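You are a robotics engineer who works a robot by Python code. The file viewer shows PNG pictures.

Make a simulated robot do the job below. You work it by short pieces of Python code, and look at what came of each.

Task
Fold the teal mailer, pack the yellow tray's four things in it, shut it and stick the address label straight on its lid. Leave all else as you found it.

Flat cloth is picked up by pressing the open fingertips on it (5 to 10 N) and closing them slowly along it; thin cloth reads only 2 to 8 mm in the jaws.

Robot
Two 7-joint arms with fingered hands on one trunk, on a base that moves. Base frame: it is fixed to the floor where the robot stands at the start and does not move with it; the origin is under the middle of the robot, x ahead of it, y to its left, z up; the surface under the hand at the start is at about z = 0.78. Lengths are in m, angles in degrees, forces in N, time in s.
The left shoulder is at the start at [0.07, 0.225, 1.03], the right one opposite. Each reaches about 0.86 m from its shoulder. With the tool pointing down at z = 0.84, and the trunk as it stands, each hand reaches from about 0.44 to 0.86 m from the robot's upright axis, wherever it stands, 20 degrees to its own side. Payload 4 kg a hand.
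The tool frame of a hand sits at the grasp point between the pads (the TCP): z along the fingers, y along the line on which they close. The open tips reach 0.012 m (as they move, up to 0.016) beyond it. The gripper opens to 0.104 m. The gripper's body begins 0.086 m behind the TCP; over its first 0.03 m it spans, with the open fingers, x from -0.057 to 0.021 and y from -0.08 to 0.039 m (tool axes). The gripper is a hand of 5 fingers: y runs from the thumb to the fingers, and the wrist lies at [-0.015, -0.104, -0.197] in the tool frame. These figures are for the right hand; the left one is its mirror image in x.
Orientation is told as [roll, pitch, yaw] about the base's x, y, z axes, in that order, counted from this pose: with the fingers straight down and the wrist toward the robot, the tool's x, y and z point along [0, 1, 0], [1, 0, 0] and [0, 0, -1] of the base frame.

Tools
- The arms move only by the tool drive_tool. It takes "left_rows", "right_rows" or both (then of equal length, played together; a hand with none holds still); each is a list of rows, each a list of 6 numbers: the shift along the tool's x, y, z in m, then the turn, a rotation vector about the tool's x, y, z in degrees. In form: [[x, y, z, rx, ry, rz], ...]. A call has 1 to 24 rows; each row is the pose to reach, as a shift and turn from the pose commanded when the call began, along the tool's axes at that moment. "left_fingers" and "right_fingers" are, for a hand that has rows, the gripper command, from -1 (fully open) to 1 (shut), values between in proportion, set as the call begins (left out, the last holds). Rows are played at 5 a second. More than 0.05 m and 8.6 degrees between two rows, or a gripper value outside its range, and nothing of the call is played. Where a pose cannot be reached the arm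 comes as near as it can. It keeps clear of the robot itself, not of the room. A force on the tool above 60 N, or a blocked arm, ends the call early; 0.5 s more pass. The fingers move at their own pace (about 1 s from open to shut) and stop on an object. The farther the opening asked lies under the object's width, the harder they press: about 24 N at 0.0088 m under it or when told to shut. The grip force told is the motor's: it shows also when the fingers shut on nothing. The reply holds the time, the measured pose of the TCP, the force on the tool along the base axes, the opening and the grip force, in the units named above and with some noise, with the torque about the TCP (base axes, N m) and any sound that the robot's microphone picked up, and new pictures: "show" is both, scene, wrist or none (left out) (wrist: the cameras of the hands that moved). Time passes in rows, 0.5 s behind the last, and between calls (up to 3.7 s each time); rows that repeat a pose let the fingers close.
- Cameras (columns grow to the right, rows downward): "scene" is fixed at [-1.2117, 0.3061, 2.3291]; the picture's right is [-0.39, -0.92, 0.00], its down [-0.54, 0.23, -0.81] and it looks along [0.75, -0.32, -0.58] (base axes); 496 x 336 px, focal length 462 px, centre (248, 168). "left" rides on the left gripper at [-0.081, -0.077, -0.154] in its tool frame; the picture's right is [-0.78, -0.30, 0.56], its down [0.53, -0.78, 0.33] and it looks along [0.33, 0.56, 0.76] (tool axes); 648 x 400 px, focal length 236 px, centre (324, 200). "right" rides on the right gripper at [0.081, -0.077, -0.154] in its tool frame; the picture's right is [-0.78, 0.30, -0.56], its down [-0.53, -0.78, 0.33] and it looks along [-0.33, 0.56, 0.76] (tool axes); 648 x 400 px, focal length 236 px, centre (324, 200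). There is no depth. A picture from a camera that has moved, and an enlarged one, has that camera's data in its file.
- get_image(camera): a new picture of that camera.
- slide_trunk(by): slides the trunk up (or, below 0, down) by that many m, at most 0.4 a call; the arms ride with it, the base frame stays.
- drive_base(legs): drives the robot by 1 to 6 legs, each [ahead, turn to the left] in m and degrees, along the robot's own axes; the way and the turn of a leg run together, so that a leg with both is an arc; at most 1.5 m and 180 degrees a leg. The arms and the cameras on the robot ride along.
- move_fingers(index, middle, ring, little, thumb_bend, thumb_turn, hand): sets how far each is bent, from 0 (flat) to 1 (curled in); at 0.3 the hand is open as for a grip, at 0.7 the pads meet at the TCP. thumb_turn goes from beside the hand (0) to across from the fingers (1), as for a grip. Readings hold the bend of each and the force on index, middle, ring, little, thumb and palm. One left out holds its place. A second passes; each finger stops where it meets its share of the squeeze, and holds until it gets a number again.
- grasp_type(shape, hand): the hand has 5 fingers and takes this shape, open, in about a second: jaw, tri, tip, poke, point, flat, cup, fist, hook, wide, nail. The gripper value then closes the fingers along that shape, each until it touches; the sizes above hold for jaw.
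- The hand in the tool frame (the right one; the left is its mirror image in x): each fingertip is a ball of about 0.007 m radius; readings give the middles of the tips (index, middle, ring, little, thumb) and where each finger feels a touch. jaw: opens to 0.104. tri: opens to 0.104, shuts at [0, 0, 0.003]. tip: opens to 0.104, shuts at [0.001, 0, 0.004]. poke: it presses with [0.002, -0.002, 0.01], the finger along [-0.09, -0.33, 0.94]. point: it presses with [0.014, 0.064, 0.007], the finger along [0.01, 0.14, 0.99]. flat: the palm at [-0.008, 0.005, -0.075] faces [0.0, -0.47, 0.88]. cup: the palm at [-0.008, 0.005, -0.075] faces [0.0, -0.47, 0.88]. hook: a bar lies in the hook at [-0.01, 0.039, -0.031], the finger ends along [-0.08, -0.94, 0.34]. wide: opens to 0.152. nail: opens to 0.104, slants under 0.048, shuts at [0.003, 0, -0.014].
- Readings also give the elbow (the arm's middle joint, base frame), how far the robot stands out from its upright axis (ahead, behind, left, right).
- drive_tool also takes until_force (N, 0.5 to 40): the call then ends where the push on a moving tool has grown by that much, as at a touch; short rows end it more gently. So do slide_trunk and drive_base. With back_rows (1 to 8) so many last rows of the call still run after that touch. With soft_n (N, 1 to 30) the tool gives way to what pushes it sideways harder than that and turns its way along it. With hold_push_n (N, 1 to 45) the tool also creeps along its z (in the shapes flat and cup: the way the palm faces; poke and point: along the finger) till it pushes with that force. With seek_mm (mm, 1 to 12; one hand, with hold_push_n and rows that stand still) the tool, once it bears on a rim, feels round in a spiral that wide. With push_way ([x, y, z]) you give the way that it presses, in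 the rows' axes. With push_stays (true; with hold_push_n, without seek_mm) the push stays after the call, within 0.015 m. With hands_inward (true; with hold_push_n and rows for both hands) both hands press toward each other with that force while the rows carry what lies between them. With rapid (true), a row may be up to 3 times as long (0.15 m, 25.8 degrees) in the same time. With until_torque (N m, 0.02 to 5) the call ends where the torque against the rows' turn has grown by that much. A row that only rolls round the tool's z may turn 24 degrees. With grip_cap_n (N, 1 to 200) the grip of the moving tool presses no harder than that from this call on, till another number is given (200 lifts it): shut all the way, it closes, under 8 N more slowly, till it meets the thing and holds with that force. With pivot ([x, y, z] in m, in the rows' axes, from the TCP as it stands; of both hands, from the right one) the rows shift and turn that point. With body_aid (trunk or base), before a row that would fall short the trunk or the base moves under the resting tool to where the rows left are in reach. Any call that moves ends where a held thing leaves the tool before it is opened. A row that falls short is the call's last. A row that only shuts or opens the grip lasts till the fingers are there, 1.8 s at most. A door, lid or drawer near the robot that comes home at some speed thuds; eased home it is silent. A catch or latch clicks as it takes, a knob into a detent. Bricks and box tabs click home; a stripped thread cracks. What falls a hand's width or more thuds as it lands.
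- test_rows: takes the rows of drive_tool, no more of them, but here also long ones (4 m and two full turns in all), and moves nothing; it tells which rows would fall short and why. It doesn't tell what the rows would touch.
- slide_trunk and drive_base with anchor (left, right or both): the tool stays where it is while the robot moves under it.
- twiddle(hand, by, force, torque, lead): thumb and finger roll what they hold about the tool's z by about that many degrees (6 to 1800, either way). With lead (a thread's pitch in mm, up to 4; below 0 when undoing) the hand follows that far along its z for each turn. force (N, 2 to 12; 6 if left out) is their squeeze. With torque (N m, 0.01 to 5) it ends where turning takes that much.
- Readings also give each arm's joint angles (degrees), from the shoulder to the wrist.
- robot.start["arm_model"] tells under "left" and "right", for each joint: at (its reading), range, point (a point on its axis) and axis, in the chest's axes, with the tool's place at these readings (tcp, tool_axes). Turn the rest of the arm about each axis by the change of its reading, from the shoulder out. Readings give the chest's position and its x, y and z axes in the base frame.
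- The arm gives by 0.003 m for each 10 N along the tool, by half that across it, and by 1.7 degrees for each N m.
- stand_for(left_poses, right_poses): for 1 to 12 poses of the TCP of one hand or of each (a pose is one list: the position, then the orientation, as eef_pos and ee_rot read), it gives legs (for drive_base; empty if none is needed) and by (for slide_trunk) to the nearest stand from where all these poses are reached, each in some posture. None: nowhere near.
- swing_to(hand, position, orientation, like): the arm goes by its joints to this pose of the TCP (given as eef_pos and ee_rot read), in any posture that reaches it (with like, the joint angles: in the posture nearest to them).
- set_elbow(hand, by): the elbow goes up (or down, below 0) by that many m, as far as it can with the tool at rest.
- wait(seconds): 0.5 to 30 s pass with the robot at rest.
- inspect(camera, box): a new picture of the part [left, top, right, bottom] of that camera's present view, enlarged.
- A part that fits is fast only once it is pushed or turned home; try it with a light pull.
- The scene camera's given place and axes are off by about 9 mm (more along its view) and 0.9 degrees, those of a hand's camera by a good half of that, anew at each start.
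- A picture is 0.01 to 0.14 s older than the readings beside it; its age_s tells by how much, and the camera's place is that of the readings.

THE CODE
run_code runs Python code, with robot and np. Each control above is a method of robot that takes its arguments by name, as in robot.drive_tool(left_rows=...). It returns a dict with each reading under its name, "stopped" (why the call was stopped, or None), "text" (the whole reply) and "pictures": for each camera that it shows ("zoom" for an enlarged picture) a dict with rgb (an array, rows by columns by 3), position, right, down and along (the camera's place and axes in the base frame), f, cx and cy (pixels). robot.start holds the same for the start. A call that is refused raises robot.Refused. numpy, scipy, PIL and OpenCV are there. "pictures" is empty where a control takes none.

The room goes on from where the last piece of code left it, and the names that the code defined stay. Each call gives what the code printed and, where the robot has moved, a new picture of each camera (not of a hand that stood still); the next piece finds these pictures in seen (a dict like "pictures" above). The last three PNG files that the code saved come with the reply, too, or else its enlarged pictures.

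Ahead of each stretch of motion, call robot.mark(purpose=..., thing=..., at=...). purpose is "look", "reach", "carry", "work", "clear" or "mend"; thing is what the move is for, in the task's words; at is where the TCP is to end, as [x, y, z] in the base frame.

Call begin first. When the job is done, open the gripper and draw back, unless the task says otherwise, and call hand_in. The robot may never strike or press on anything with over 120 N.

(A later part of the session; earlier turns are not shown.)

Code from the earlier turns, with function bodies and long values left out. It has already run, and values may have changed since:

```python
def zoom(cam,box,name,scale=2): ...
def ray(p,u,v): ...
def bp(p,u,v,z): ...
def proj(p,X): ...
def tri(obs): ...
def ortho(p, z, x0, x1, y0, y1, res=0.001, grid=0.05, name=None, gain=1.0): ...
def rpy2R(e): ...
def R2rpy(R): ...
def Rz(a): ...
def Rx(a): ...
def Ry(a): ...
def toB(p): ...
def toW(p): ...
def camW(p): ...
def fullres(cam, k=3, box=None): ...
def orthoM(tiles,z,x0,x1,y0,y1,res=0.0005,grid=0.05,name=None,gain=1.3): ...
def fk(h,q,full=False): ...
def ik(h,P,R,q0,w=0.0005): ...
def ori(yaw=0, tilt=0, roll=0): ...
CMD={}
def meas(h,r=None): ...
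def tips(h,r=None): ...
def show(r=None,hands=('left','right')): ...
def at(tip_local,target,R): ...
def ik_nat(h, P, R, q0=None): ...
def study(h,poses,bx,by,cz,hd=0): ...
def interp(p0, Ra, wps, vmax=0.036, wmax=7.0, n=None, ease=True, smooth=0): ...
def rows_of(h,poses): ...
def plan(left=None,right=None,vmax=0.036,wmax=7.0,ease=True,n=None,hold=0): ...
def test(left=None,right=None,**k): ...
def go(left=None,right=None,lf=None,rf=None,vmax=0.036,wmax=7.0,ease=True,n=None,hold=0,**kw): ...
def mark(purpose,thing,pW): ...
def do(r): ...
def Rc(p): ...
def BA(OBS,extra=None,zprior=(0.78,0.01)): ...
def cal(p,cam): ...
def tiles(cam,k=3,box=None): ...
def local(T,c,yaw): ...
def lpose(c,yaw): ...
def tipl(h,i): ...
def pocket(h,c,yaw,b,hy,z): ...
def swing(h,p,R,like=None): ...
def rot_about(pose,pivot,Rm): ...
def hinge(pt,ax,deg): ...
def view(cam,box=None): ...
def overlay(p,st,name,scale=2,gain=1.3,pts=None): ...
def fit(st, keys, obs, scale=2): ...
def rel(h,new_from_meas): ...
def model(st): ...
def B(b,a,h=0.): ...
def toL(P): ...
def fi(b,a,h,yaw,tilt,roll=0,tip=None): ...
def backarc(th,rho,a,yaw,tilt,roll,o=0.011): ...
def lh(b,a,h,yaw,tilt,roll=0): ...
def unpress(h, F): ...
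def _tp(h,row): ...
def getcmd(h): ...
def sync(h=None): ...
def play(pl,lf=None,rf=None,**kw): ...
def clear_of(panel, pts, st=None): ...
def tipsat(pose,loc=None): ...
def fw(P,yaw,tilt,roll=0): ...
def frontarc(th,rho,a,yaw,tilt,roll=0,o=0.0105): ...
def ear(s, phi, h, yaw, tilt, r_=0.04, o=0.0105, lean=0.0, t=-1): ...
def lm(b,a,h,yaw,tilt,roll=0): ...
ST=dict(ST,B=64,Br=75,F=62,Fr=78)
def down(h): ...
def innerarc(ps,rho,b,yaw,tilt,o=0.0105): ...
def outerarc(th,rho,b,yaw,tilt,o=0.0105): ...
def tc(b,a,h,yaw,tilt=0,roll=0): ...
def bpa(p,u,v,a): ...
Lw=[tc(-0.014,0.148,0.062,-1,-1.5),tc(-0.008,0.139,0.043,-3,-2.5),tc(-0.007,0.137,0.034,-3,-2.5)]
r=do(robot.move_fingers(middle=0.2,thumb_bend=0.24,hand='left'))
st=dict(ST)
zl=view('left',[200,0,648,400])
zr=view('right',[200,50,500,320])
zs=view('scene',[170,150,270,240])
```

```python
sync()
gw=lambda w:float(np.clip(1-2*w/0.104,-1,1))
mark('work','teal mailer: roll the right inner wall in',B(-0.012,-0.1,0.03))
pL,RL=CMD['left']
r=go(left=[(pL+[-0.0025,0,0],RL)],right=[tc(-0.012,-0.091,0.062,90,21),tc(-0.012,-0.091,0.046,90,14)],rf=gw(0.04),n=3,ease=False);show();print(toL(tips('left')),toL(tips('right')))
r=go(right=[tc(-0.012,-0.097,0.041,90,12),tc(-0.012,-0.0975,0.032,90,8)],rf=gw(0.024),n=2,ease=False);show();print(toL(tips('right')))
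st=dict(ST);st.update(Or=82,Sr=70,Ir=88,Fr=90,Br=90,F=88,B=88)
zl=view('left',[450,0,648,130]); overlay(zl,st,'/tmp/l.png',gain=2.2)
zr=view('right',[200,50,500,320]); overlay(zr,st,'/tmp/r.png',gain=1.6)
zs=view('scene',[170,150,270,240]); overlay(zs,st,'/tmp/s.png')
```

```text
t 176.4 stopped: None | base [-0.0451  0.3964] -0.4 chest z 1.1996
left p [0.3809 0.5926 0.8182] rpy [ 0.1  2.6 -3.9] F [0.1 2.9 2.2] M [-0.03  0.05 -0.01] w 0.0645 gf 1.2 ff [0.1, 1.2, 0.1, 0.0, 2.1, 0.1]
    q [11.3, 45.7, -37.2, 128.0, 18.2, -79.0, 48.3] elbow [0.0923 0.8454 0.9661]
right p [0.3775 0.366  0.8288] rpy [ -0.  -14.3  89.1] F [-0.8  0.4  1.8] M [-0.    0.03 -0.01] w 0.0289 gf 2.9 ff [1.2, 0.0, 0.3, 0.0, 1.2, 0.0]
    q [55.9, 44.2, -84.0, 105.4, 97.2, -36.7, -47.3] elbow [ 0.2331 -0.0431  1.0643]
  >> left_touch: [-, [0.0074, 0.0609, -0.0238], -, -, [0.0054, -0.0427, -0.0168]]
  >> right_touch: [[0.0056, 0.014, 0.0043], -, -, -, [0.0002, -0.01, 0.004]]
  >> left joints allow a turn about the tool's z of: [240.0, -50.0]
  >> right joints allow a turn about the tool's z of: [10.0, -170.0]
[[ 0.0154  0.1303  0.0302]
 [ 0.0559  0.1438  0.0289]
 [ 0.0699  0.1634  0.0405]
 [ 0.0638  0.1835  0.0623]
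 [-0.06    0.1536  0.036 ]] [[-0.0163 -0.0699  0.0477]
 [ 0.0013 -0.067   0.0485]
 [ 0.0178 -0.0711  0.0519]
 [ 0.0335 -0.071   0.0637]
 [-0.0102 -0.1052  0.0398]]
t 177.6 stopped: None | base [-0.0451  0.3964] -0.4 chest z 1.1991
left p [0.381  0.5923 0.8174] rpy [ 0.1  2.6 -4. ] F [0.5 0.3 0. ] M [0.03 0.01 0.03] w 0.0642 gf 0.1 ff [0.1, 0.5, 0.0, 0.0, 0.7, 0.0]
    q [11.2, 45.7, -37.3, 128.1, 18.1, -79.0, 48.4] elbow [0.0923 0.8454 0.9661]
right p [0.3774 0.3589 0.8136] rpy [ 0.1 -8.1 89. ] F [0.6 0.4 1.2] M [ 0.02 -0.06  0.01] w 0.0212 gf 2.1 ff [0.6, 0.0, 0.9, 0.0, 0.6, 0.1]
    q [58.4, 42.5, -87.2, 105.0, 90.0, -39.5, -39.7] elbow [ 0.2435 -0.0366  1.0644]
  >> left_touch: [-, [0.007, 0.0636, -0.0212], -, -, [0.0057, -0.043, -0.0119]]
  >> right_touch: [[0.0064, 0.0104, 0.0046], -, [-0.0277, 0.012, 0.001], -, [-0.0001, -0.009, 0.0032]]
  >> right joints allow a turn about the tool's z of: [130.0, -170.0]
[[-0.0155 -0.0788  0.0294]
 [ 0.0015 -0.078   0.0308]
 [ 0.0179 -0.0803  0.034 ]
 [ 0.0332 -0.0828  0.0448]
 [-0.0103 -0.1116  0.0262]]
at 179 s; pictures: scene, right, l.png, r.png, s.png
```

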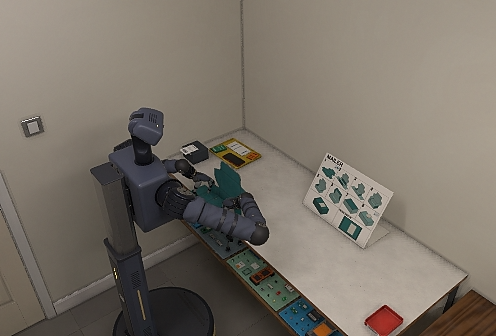

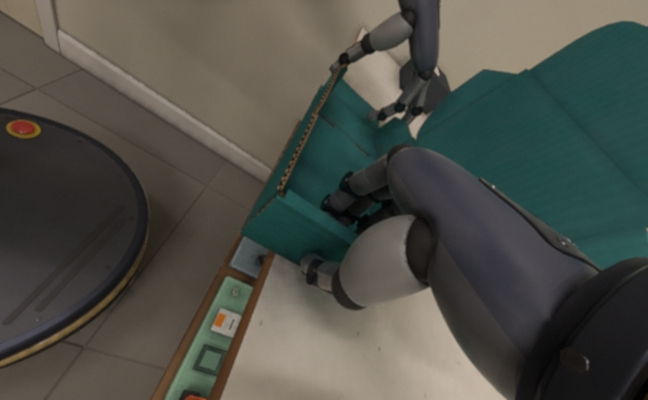

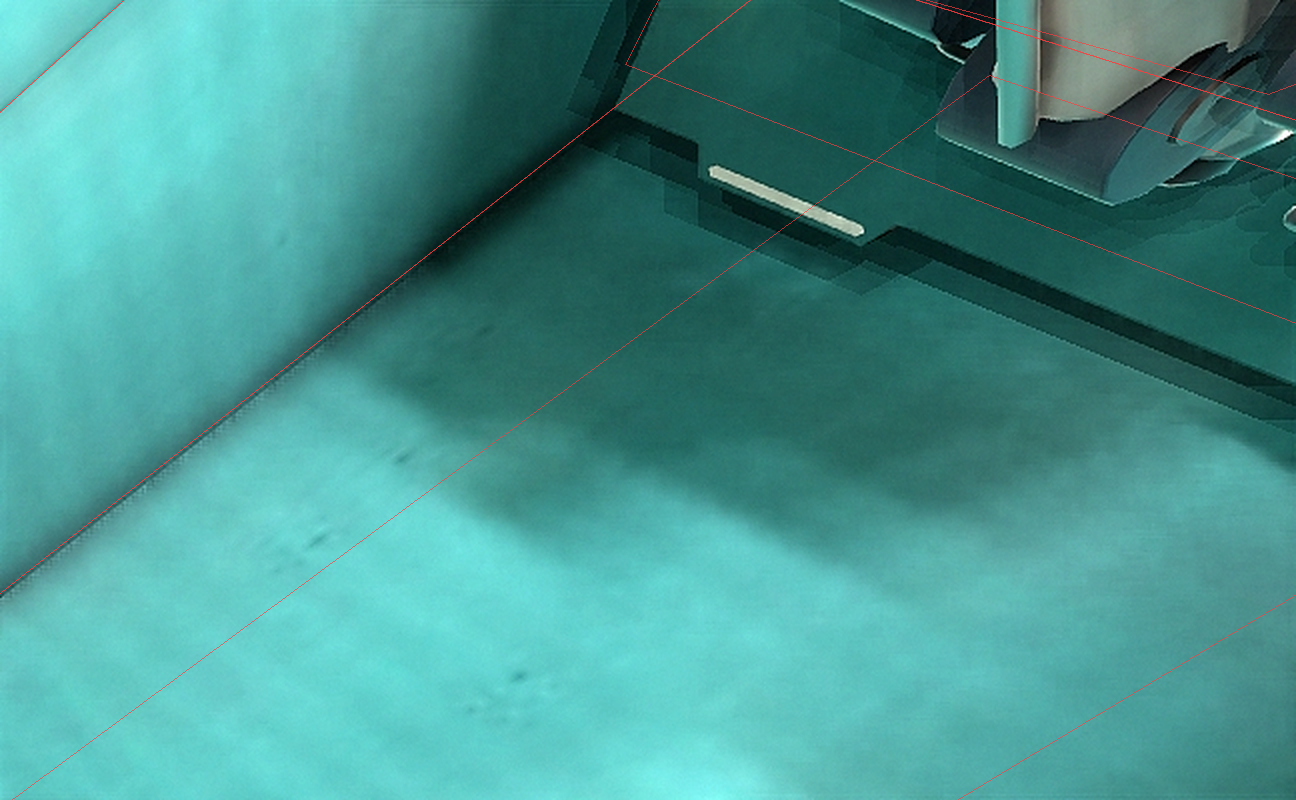

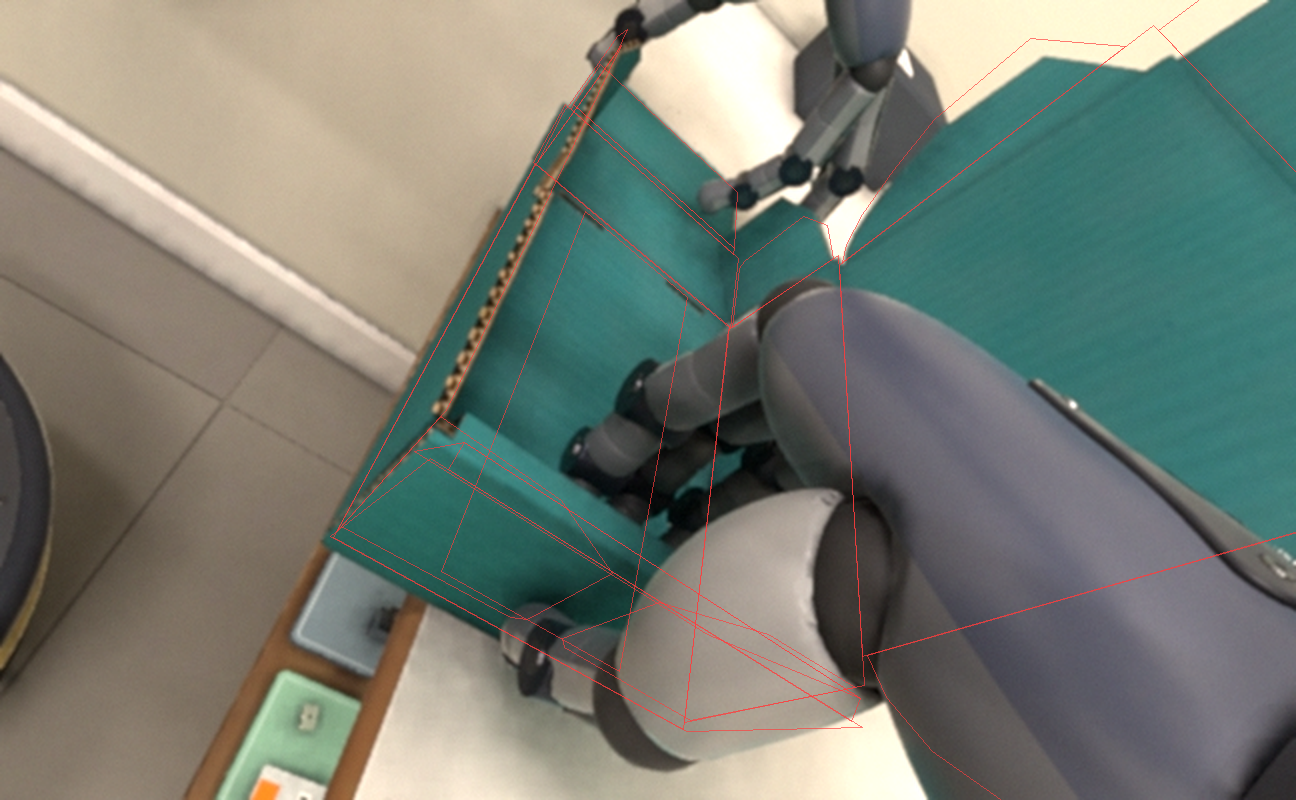

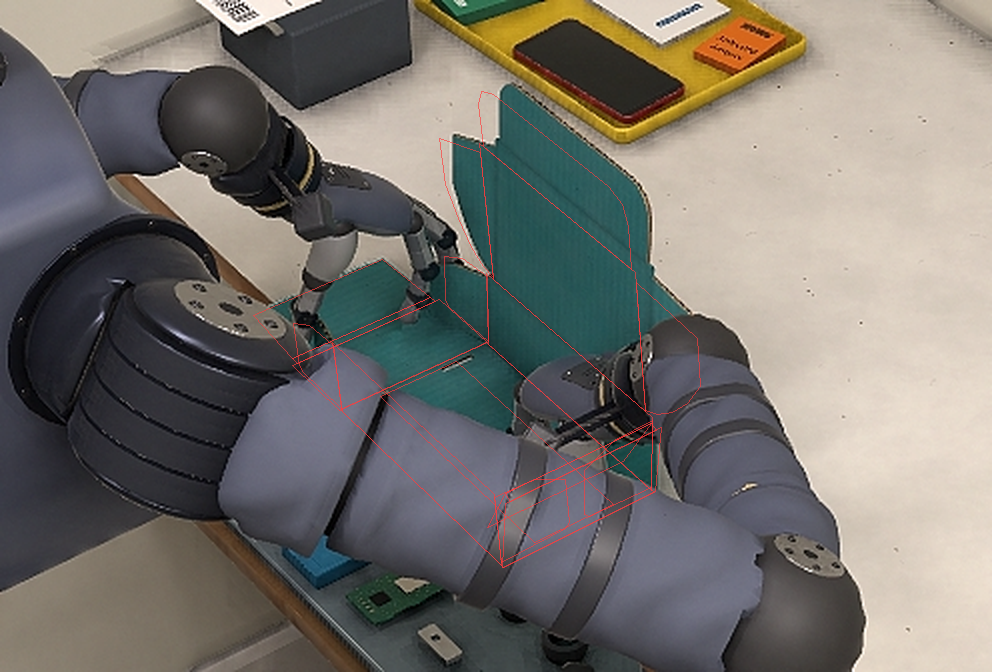

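```python
r=go(right=[tc(-0.012,-0.0995,0.031,90,4)],rf=1.0,n=1,hold=4,ease=False);show();print(toL(tips('right')));print(r['text'][-600:])
st=dict(ST);st.update(Or=90,Sr=90,Ir=90,Fr=90,Br=90,F=87,B=85)
zl=view('left',[500,0,648,92]); overlay(zl,st,'/tmp/l.png',gain=2.2)
zr=view('right',[240,150,380,290]); overlay(zr,st,'/tmp/r.png',gain=1.6)
zs=view('scene',[170,150,270,240]); overlay(zs,st,'/tmp/s.png')
```

```text
t 179.6 stopped: stopped in row 3 (left hand): the held thing left the tool; the commanded pose is now the measured one | base [-0.0451  0.3964] -0.4 chest z 1.1996
left p [0.3815 0.5934 0.8184] rpy [ 0.1  2.5 -3.8] F [0.7 0.6 0.8] M [-0.02 -0.07  0.07] w 0.0634 gf 1.2 ff [0.1, 1.8, 0.0, 0.1, 0.6, 0.0]
    q [11.1, 45.7, -37.2, 128.1, 17.9, -78.9, 48.5] elbow [0.0905 0.848  0.9686]
right p [0.3775 0.3556 0.8118] rpy [-0.1 -4.3 89.2] F [-0.4 -0.9  0.2] M [-0.    0.03  0.05] w 0.0132 gf 24.1 ff [10.4, 4.6, 1.1, 0.6, 17.3, 0.0]
    q [61.1, 41.5, -89.8, 105.5, 86.1, -41.0, -34.7] elbow [ 0.2501 -0.0346  1.0749]
  >> left_mean force: [1.24, 0.41, 0.3]
  >> left_touch: [-, [0.0062, 0.0656, -0.0213], -, -, [0.0039, -0.0424, -0.0158]]
  >> right_mean force: [-0.46, 0.92, -0.17]
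  >> right_touch: [[0.0053, 0.0071, 0.0015], [-0.0112, 0.0074, 0.0017], [-0.0263, 0.0074, -0.0003], [-0.0434, 0.0072, -0.0125], [-0.0002, -0.0021, 0.0013]]
  >> right joints allow a turn about the tool's z of: [120.0, -170.0]
  >> stopped in row 3 (left hand): the held thing left the tool; the commanded pose is now the measured one
[[-0.0149 -0.0888  0.0276]
 [ 0.001  -0.0879  0.0281]
 [ 0.0169 -0.0882  0.0309]
 [ 0.0325 -0.0874  0.0426]
 [-0.0101 -0.1068  0.0281]]
.0074, -0.0003], [-0.0434, 0.0072, -0.0125], [-0.0002, -0.0021, 0.0013]]
right_joint angles: [61.1, 41.5, -89.8, 105.5, 86.1, -41.0, -34.7]
right_elbow: [0.0291, -0.2508, 1.0749]
right joints allow a turn about the tool's z of: [120.0, -170.0]
trunk travel left (down, up): [-0.695, 0.245]
robot x, y, heading: [0.3725, 0.1429, -75.9]
stands out: [0.514, 0.27, 0.53, 0.493]
chest position: [0.3731, 0.1419, 1.1996]
chest axes: [[0.2471, -0.969, -0.0001], [0.969, 0.2471, 0.0], [0.0, -0.0001, 1.0]]
stopped in row 3 (left hand): the held thing left the tool; the commanded pose is now the measured one
at 180 s; pictures: scene, right, l.png, r.png, s.png
```

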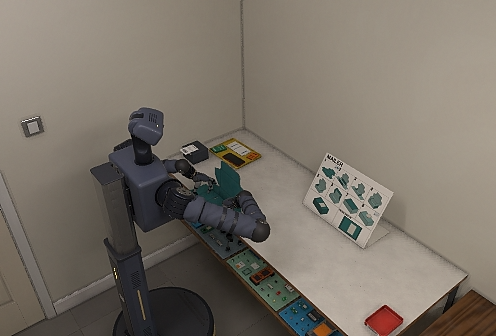

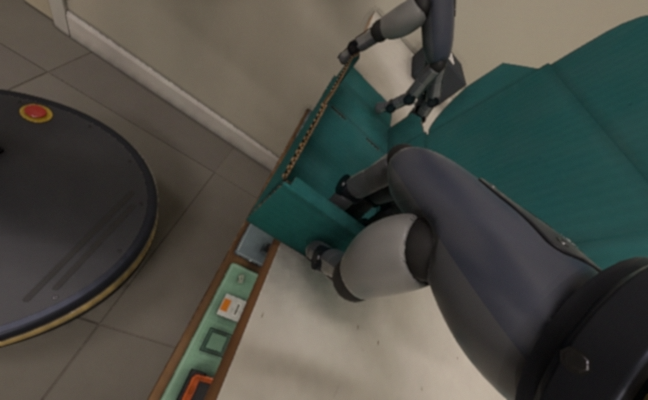

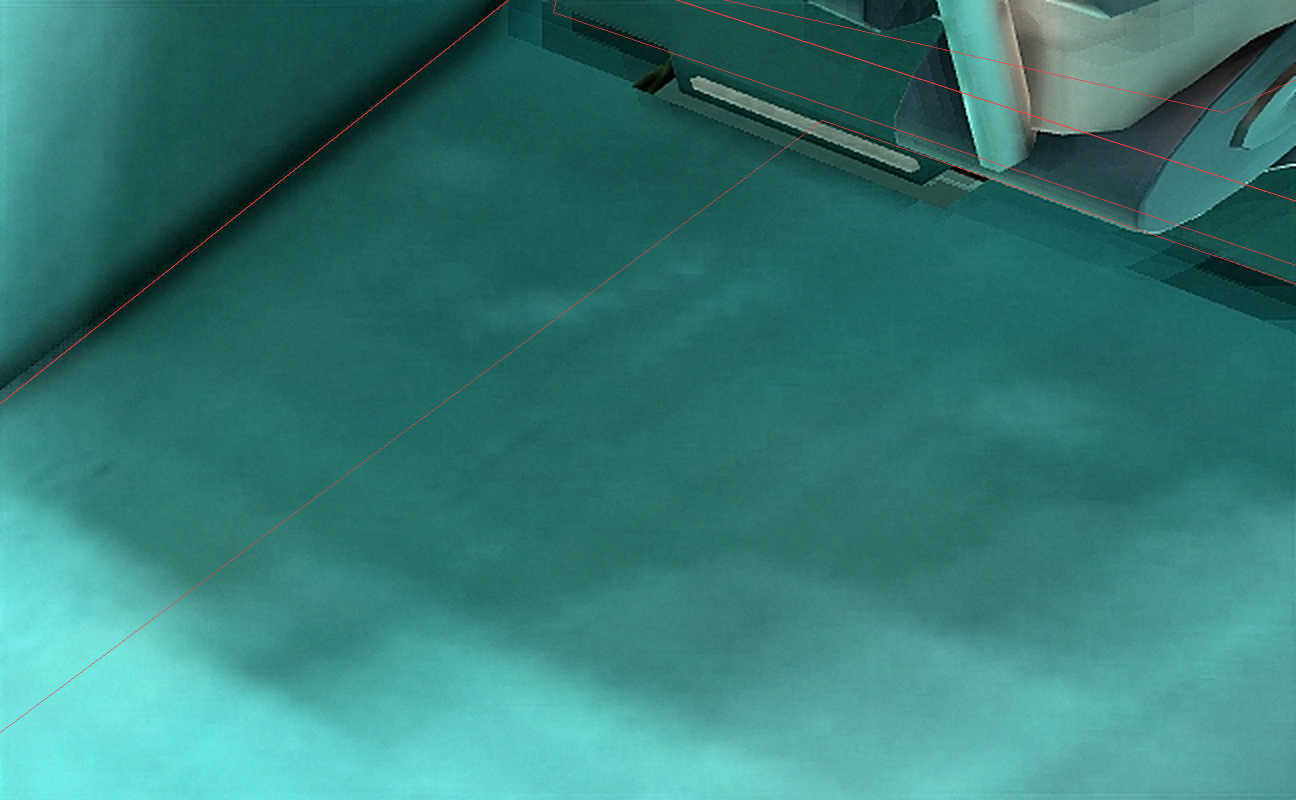

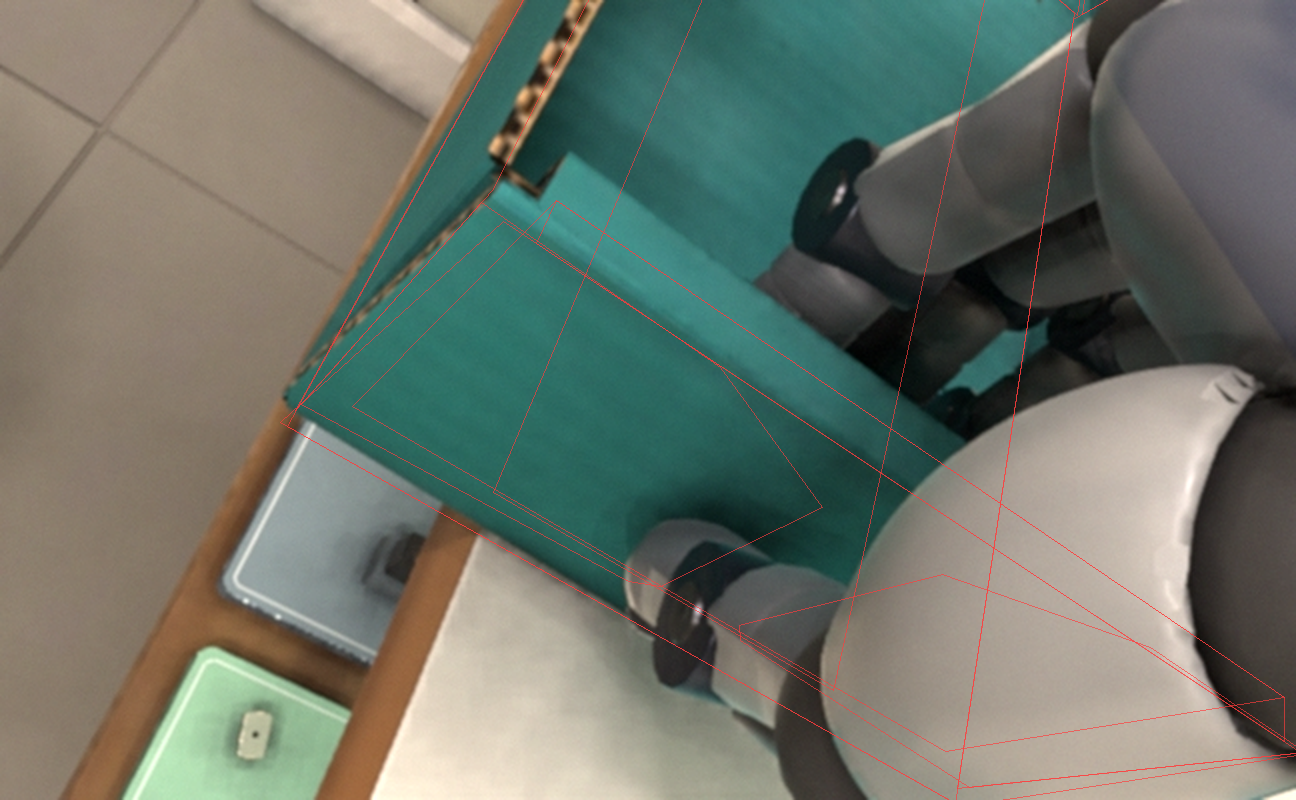

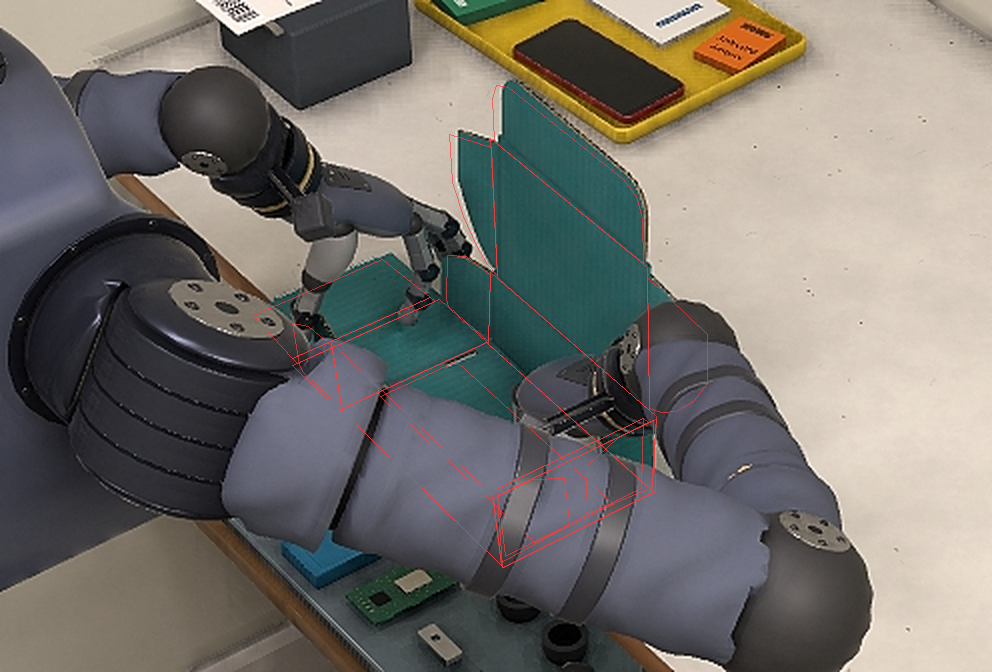

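```python
z1=view('left',[560,0,630,42]); overlay(z1,None,'/tmp/l.png',gain=3)
z2=view('right',[278,170,318,200]); overlay(z2,None,'/tmp/r.png',gain=1.8)
z3=view('left',[300,100,480,330]); overlay(z3,st,'/tmp/l2.png',gain=1.8)
print(toL(z1['position']))
```

```text
[-0.0826  0.0666  0.1899]
at 180 s; pictures: l.png, r.png, l2.png
```

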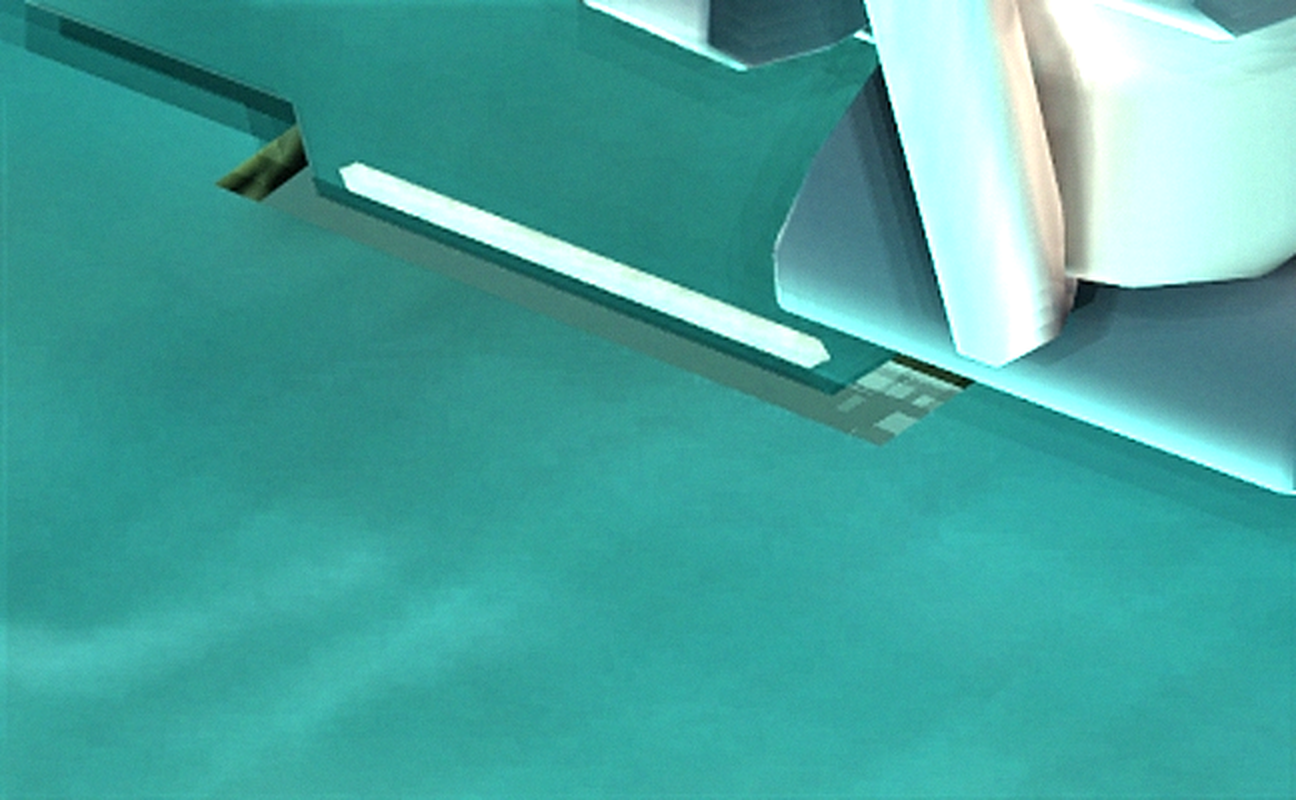

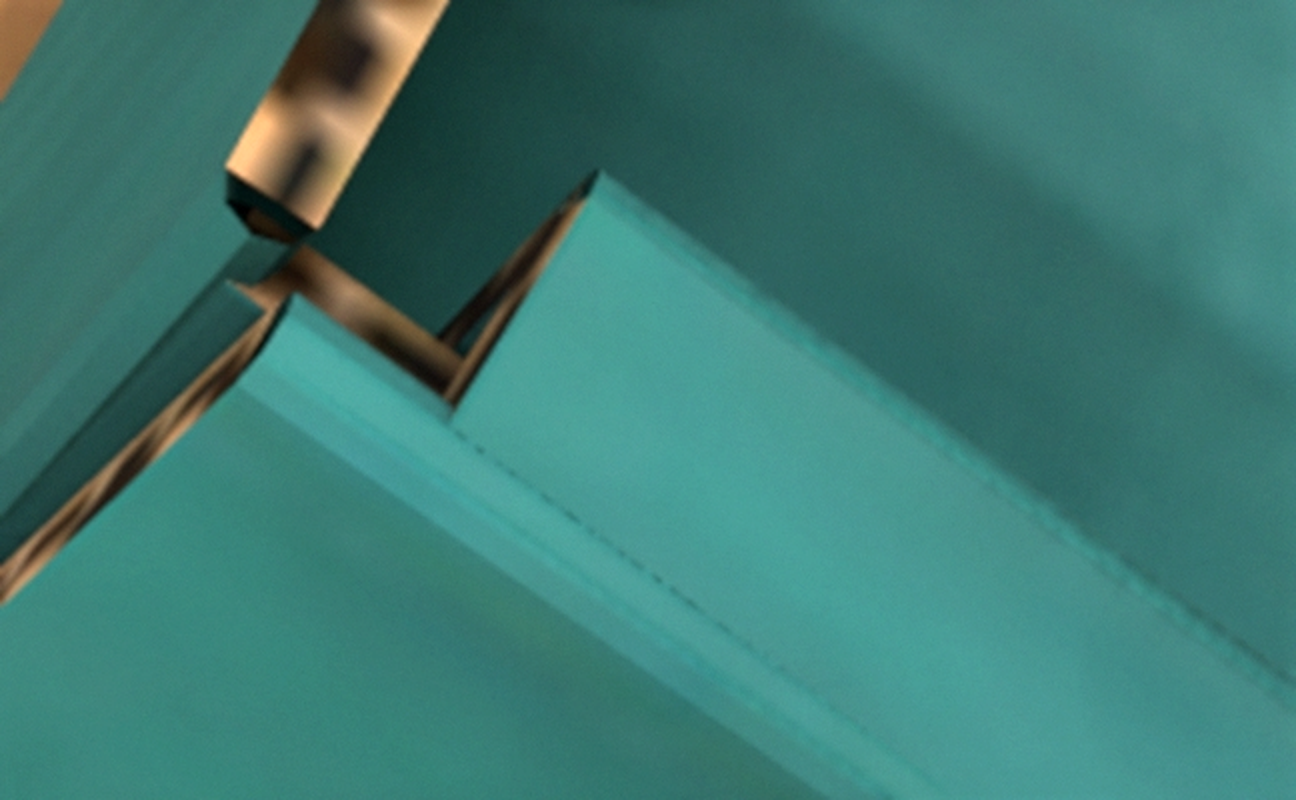

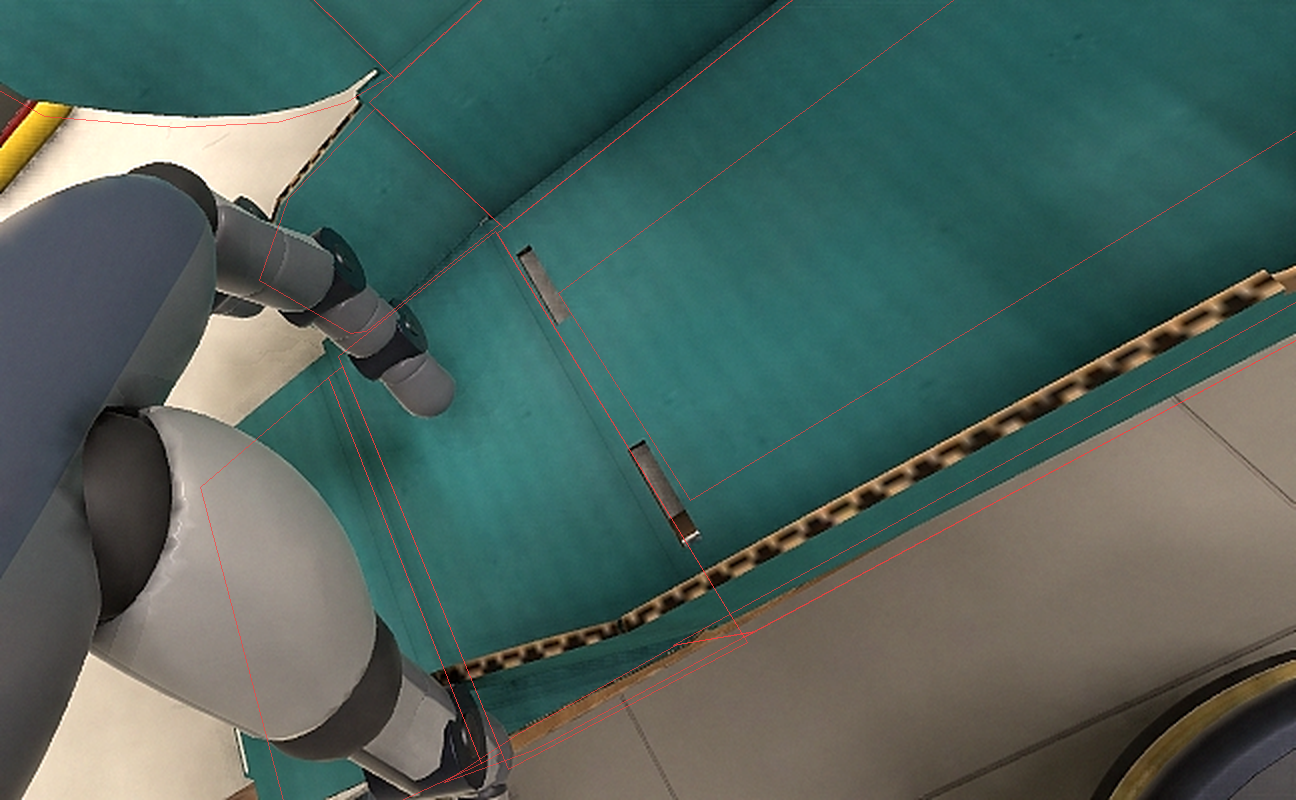

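```python
sync()
mark('work','teal mailer: press the right tabs into their slots',B(-0.012,-0.0995,0.018))
r=go(right=[tc(-0.012,-0.0992,0.031,90,4),tc(-0.012,-0.0992,0.018,90,2)],rf=1.0,n=5,hold=1,ease=False,grip_cap_n=4);show();print(toL(tips('right')));print([l for l in r['text'].split('\n') if 'sound' in l or 'click' in l or 'heard' in l])
z1=view('left',[560,0,630,42]); overlay(z1,None,'/tmp/l.png',gain=3)
z2=view('right',[250,150,350,260]); overlay(z2,None,'/tmp/r.png',gain=1.8)
```

```text
t 182.0 stopped: None | base [-0.0451  0.3964] -0.4 chest z 1.1996
left p [0.3812 0.5937 0.8181] rpy [ 0.1  2.4 -3.8] F [-0.1  0.5  1. ] M [-0.02 -0.01  0.07] w 0.0632 gf 0.1 ff [0.0, 1.7, 0.0, 0.0, 0.4, 0.0]
    q [11.1, 45.7, -37.2, 128.1, 17.9, -78.9, 48.5] elbow [0.0905 0.848  0.9686]
right p [0.3772 0.3581 0.8003] rpy [ 0.1 -2.2 89.1] F [0.4 0.4 2.4] M [-0.02 -0.03  0.04] w 0.011 gf 3.9 ff [1.5, 0.2, 0.1, 0.5, 2.3, 0.0]
    q [61.1, 39.7, -90.8, 103.9, 84.1, -42.0, -33.1] elbow [ 0.2554 -0.0269  1.0714]
  >> left_touch: [-, [0.0022, 0.0633, -0.0213], -, -, [0.005, -0.0416, -0.0164]]
  >> right_touch: [[0.0058, 0.0048, 0.0037], -, -, [-0.0422, 0.0051, -0.0123], [-0.0012, -0.004, 0.0019]]
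  >> right joints allow a turn about the tool's z of: [120.0, -170.0]
[[-0.016  -0.0866  0.0153]
 [ 0.001  -0.085   0.0152]
 [ 0.0164 -0.0864  0.0182]
 [ 0.0309 -0.0877  0.0301]
 [-0.0096 -0.109   0.0152]]
[]
at 184 s; pictures: scene, right, l.png, r.png
```

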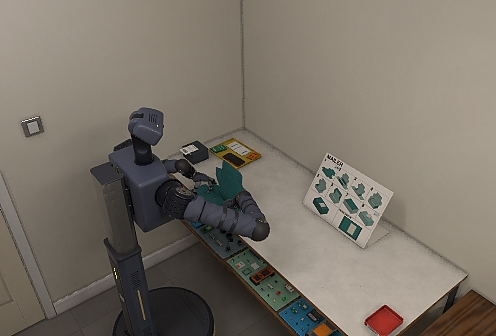

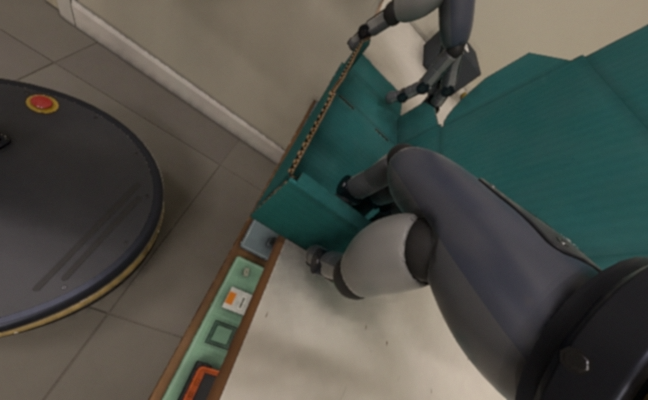

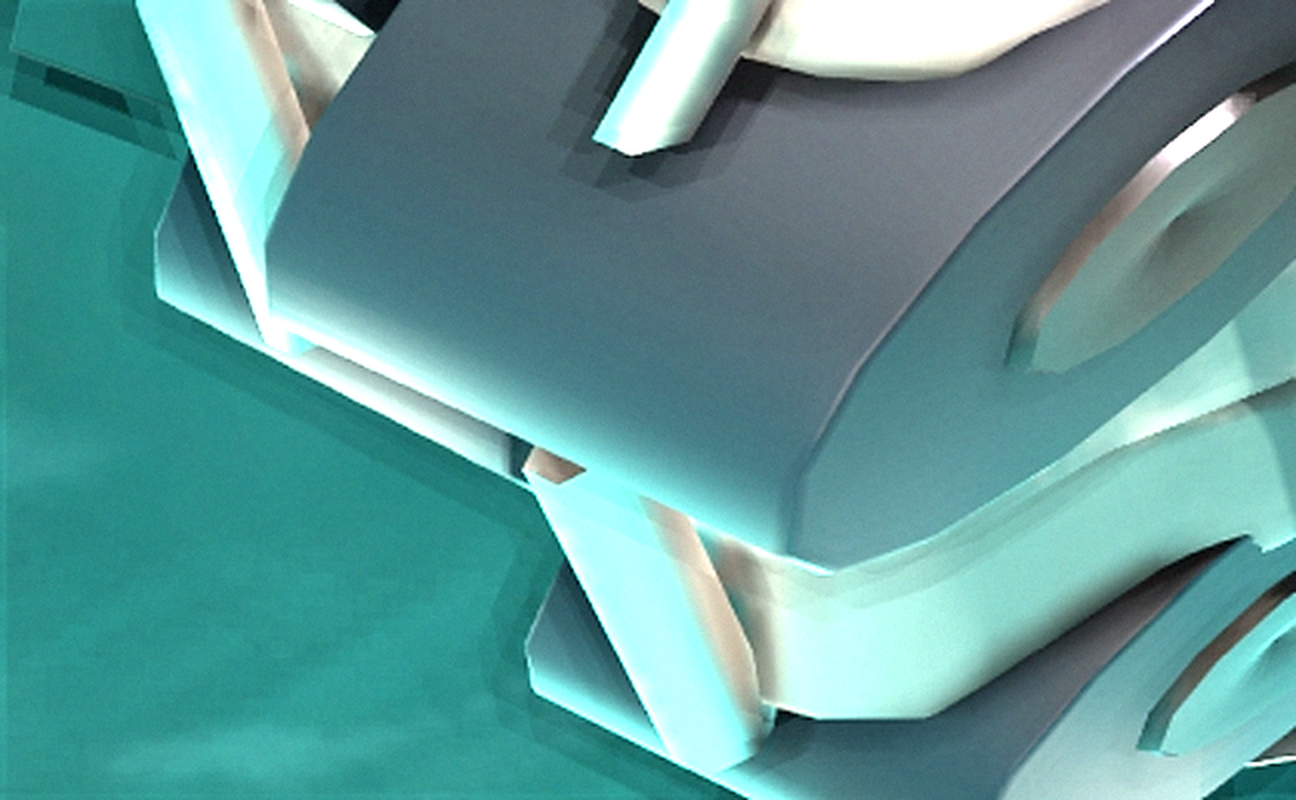

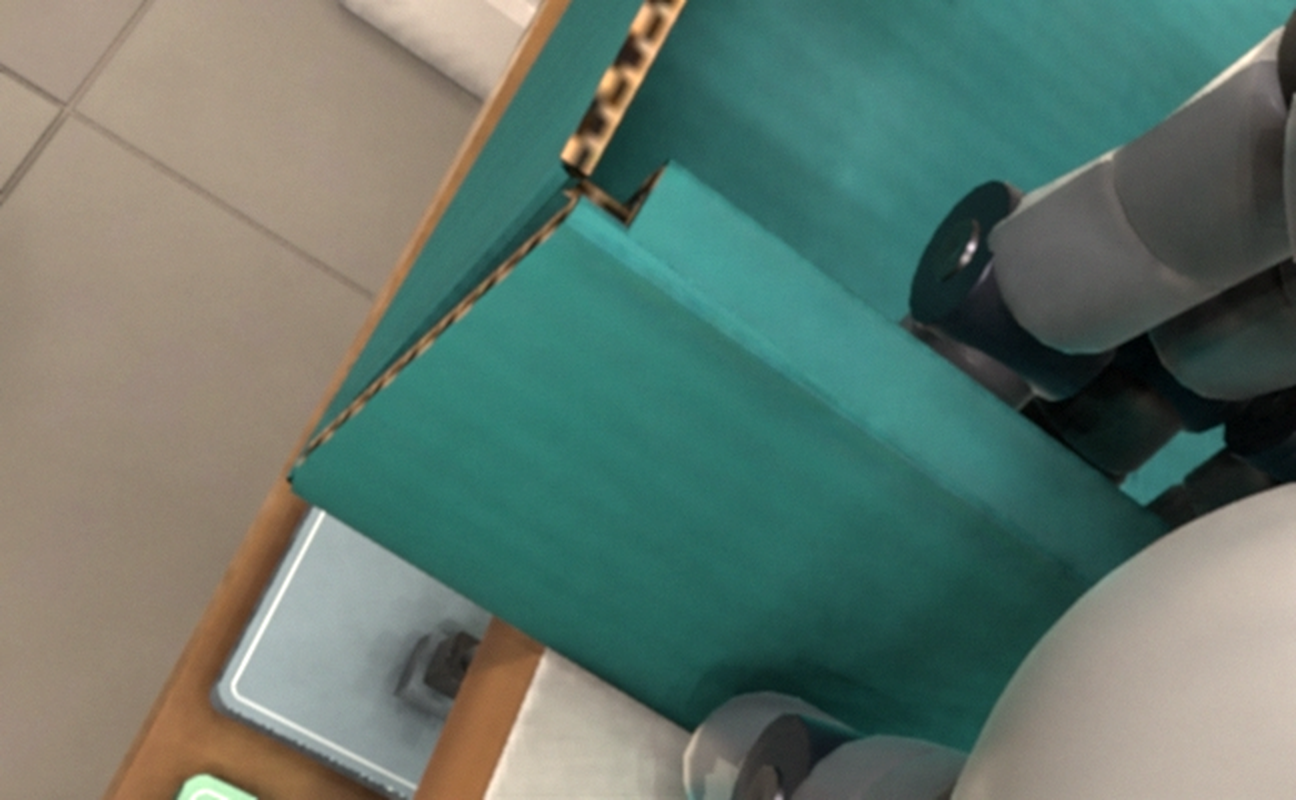

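```python
def bph(p,u,v,h): return toL(bp(p,u/2,v/2,0.7825+h))
n1=bph(z1,217,184,0);n2=bph(z1,882,444,0);print('near corners',n1,n2,'far bottom',bph(z1,968,388,-0.0025), 'left end bottom',bph(z1,262,200,-0.0025),bph(z1,305,167,-0.0025))
for h in [-0.001,0,0.001,0.002,0.003]:
    t1=bph(z1,316,193,h);t2=bph(z1,836,395,h);print(h,'tab',t1,t2,'centre b off',(t1[0]+t2[0]-n1[0]-n2[0])/2,'a off',(t1[1]+t2[1]-n1[1]-n2[1])/2)
for h in [0.001,0.002,0.003,0.004,0.005,0.006]:
    print(h,'root',bph(z1,292,102,h))
s2=fit(st,['x','y','yaw','roll'],[(z3,'slots',2,542,285),(z3,'slots',3,665,495),(z1,'slots',1,597,280)])
s2=fit(st,['x','y','yaw'],[(z3,'slots',2,542,285),(z3,'slots',3,665,495),(z1,'slots',1,597,280)])
zl=view('left');overlay(zl,s2,'/tmp/l.png',gain=1.8)
z2=view('right',[200,30,500,300]); overlay(z2,s2,'/tmp/r.png',gain=1.6)
```

```text
near corners [ 0.0476 -0.095   0.    ] [ 0.0212 -0.0943  0.    ] far bottom [ 0.0224 -0.099  -0.0025] left end bottom [ 0.0474 -0.0971 -0.0025] [ 0.0474 -0.0987 -0.0025]
-0.001 tab [ 0.0452 -0.0967 -0.001 ] [ 0.0245 -0.0961 -0.001 ] centre b off 0.00040173742013799654 a off -0.001752557673460886
0 tab [ 0.0445 -0.0958  0.    ] [ 0.0239 -0.0952  0.    ] centre b off -0.00021042592193434503 a off -0.000898683899243094
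0.001 tab [ 0.0438 -0.095   0.001 ] [ 0.0234 -0.0944  0.001 ] centre b off -0.0008225892640066866 a off -4.481012502527415e-05
0.002 tab [ 0.0432 -0.0941  0.002 ] [ 0.0228 -0.0935  0.002 ] centre b off -0.0014347526060790837 a off 0.0008090636491924763
0.003 tab [ 0.0425 -0.0933  0.003 ] [ 0.0223 -0.0927  0.003 ] centre b off -0.0020469159481513975 a off 0.0016629374234102962
0.001 root [ 0.0479 -0.0976  0.001 ]
0.002 root [ 0.0472 -0.0967  0.002 ]
0.003 root [ 0.0465 -0.0959  0.003 ]
0.004 root [ 0.0458 -0.095   0.004 ]
0.005 root [ 0.0451 -0.0941  0.005 ]
0.006 root [ 0.0444 -0.0933  0.006 ]
{'x': 0.3915, 'y': 0.4586, 'tilt': 0, 'B': 85, 'L': 4.3, 'yaw': -2.3, 'roll': 0.6, 'Or': 90, 'Br': 90, 'Wr': -10.1, 'F': 87, 'Fr': 90, 'Sr': 90, 'Ir': 90} res [ 1.4  2.2 -0.9 -1.7  0.   0. ]
{'x': 0.3922, 'y': 0.4568, 'tilt': 0, 'B': 85, 'L': 4.3, 'yaw': -2.1, 'roll': 0, 'Or': 90, 'Br': 90, 'Wr': -10.1, 'F': 87, 'Fr': 90, 'Sr': 90, 'Ir': 90} res [ 5.7 -2.4  5.6 -7.4 -0.3  2.2]
at 184 s; pictures: l.png, r.png
```

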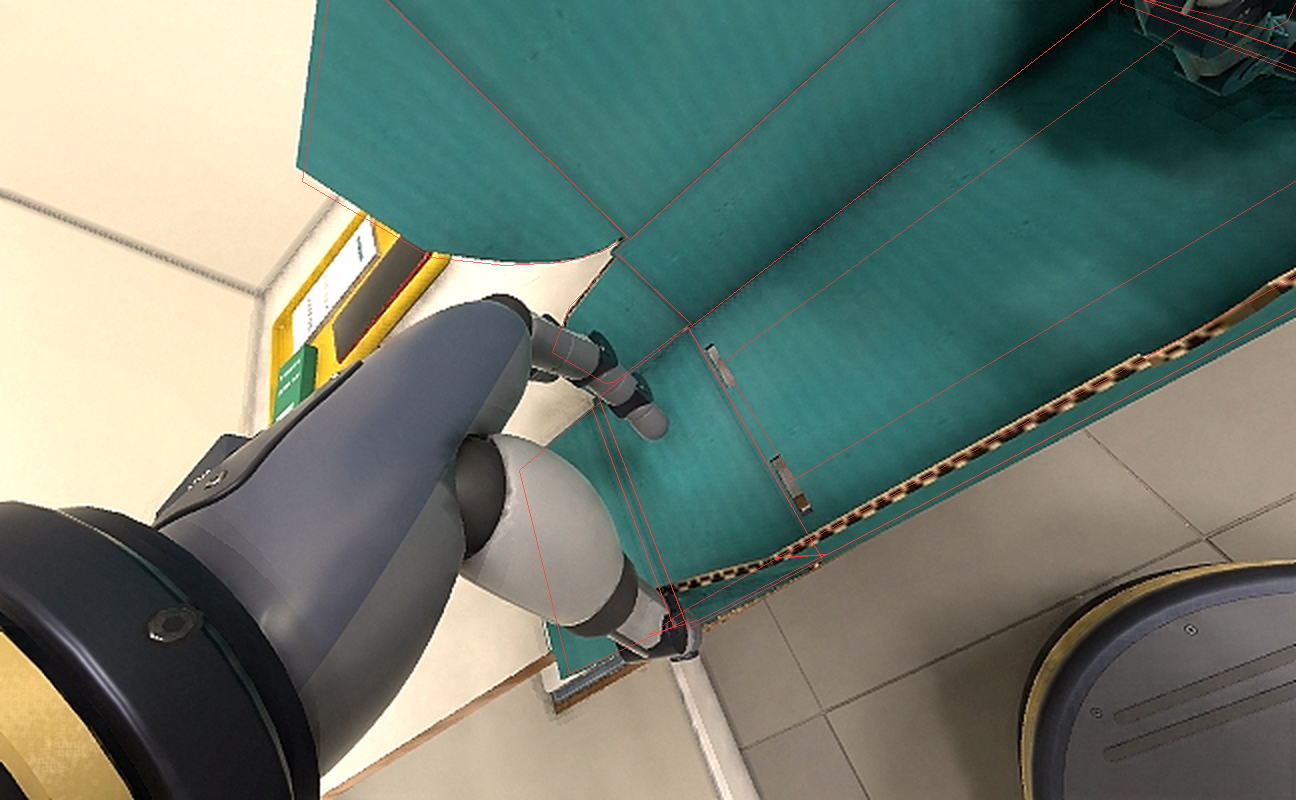

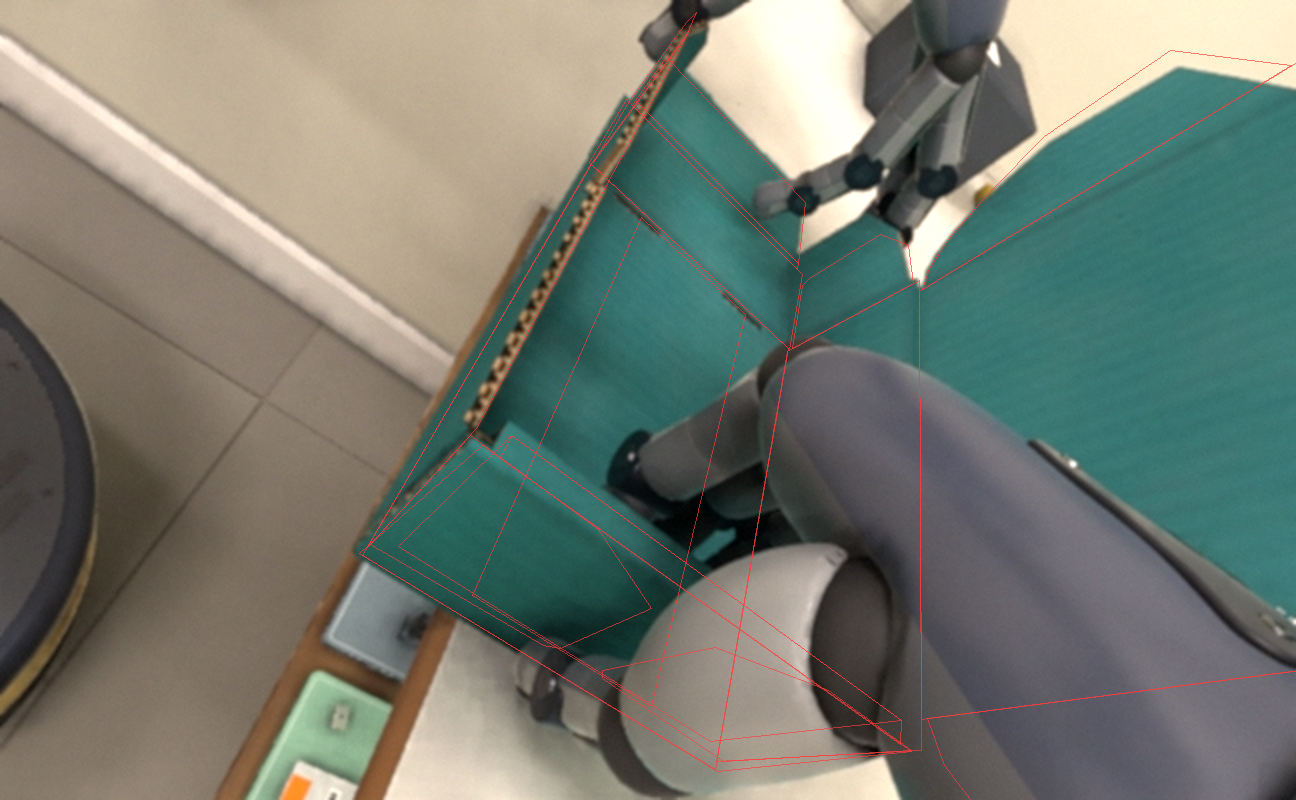

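```python
ST.update(x=0.3935,y=0.4585,yaw=-2.7,Or=90,Sr=58,Ir=122,Fr=90,Br=90,F=89,B=83)
sync();pR,RR=CMD['right']
r=go(right=[(pR+[0,0.0005,0.004],RR)],rf=gw(0.02),n=2,hold=1,ease=False,grip_cap_n=200);show();print(toL(tips('right')))
z1=view('left',[520,0,648,80]); overlay(z1,ST,'/tmp/l.png',gain=3)
z2=view('right',[230,130,400,290]); overlay(z2,ST,'/tmp/r.png',gain=1.8)
```

```text
t 185.7 stopped: None | base [-0.0451  0.3964] -0.4 chest z 1.1996
left p [0.3812 0.5933 0.8181] rpy [ 0.2  2.6 -3.9] F [0.8 0.3 0.8] M [-0.02 -0.04  0.02] w 0.0632 gf 0.5 ff [0.0, 1.0, 0.0, 0.0, 0.4, 0.0]
    q [11.1, 45.7, -37.3, 128.1, 18.0, -78.9, 48.4] elbow [0.0905 0.848  0.9686]
right p [0.3738 0.3568 0.8052] rpy [ 0.1 -2.2 89.1] F [0.1 0.9 0.7] M [0.02 0.03 0.02] w 0.0204 gf 0.1 ff [0.0, 0.0, 0.0, 0.0, 0.0, 0.0]
    q [61.3, 40.2, -90.6, 105.0, 83.6, -42.3, -32.1] elbow [ 0.2561 -0.0279  1.0732]
  >> left_touch: [-, [0.0056, 0.0652, -0.0201], -, -, [0.0034, -0.0433, -0.0147]]
  >> right joints allow a turn about the tool's z of: [120.0, -170.0]
[[-0.022  -0.0857  0.0197]
 [-0.0044 -0.0849  0.0195]
 [ 0.0116 -0.0839  0.0244]
 [ 0.0272 -0.0821  0.0355]
 [-0.0137 -0.12    0.0196]]
at 186 s; pictures: scene, right, l.png, r.png
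```

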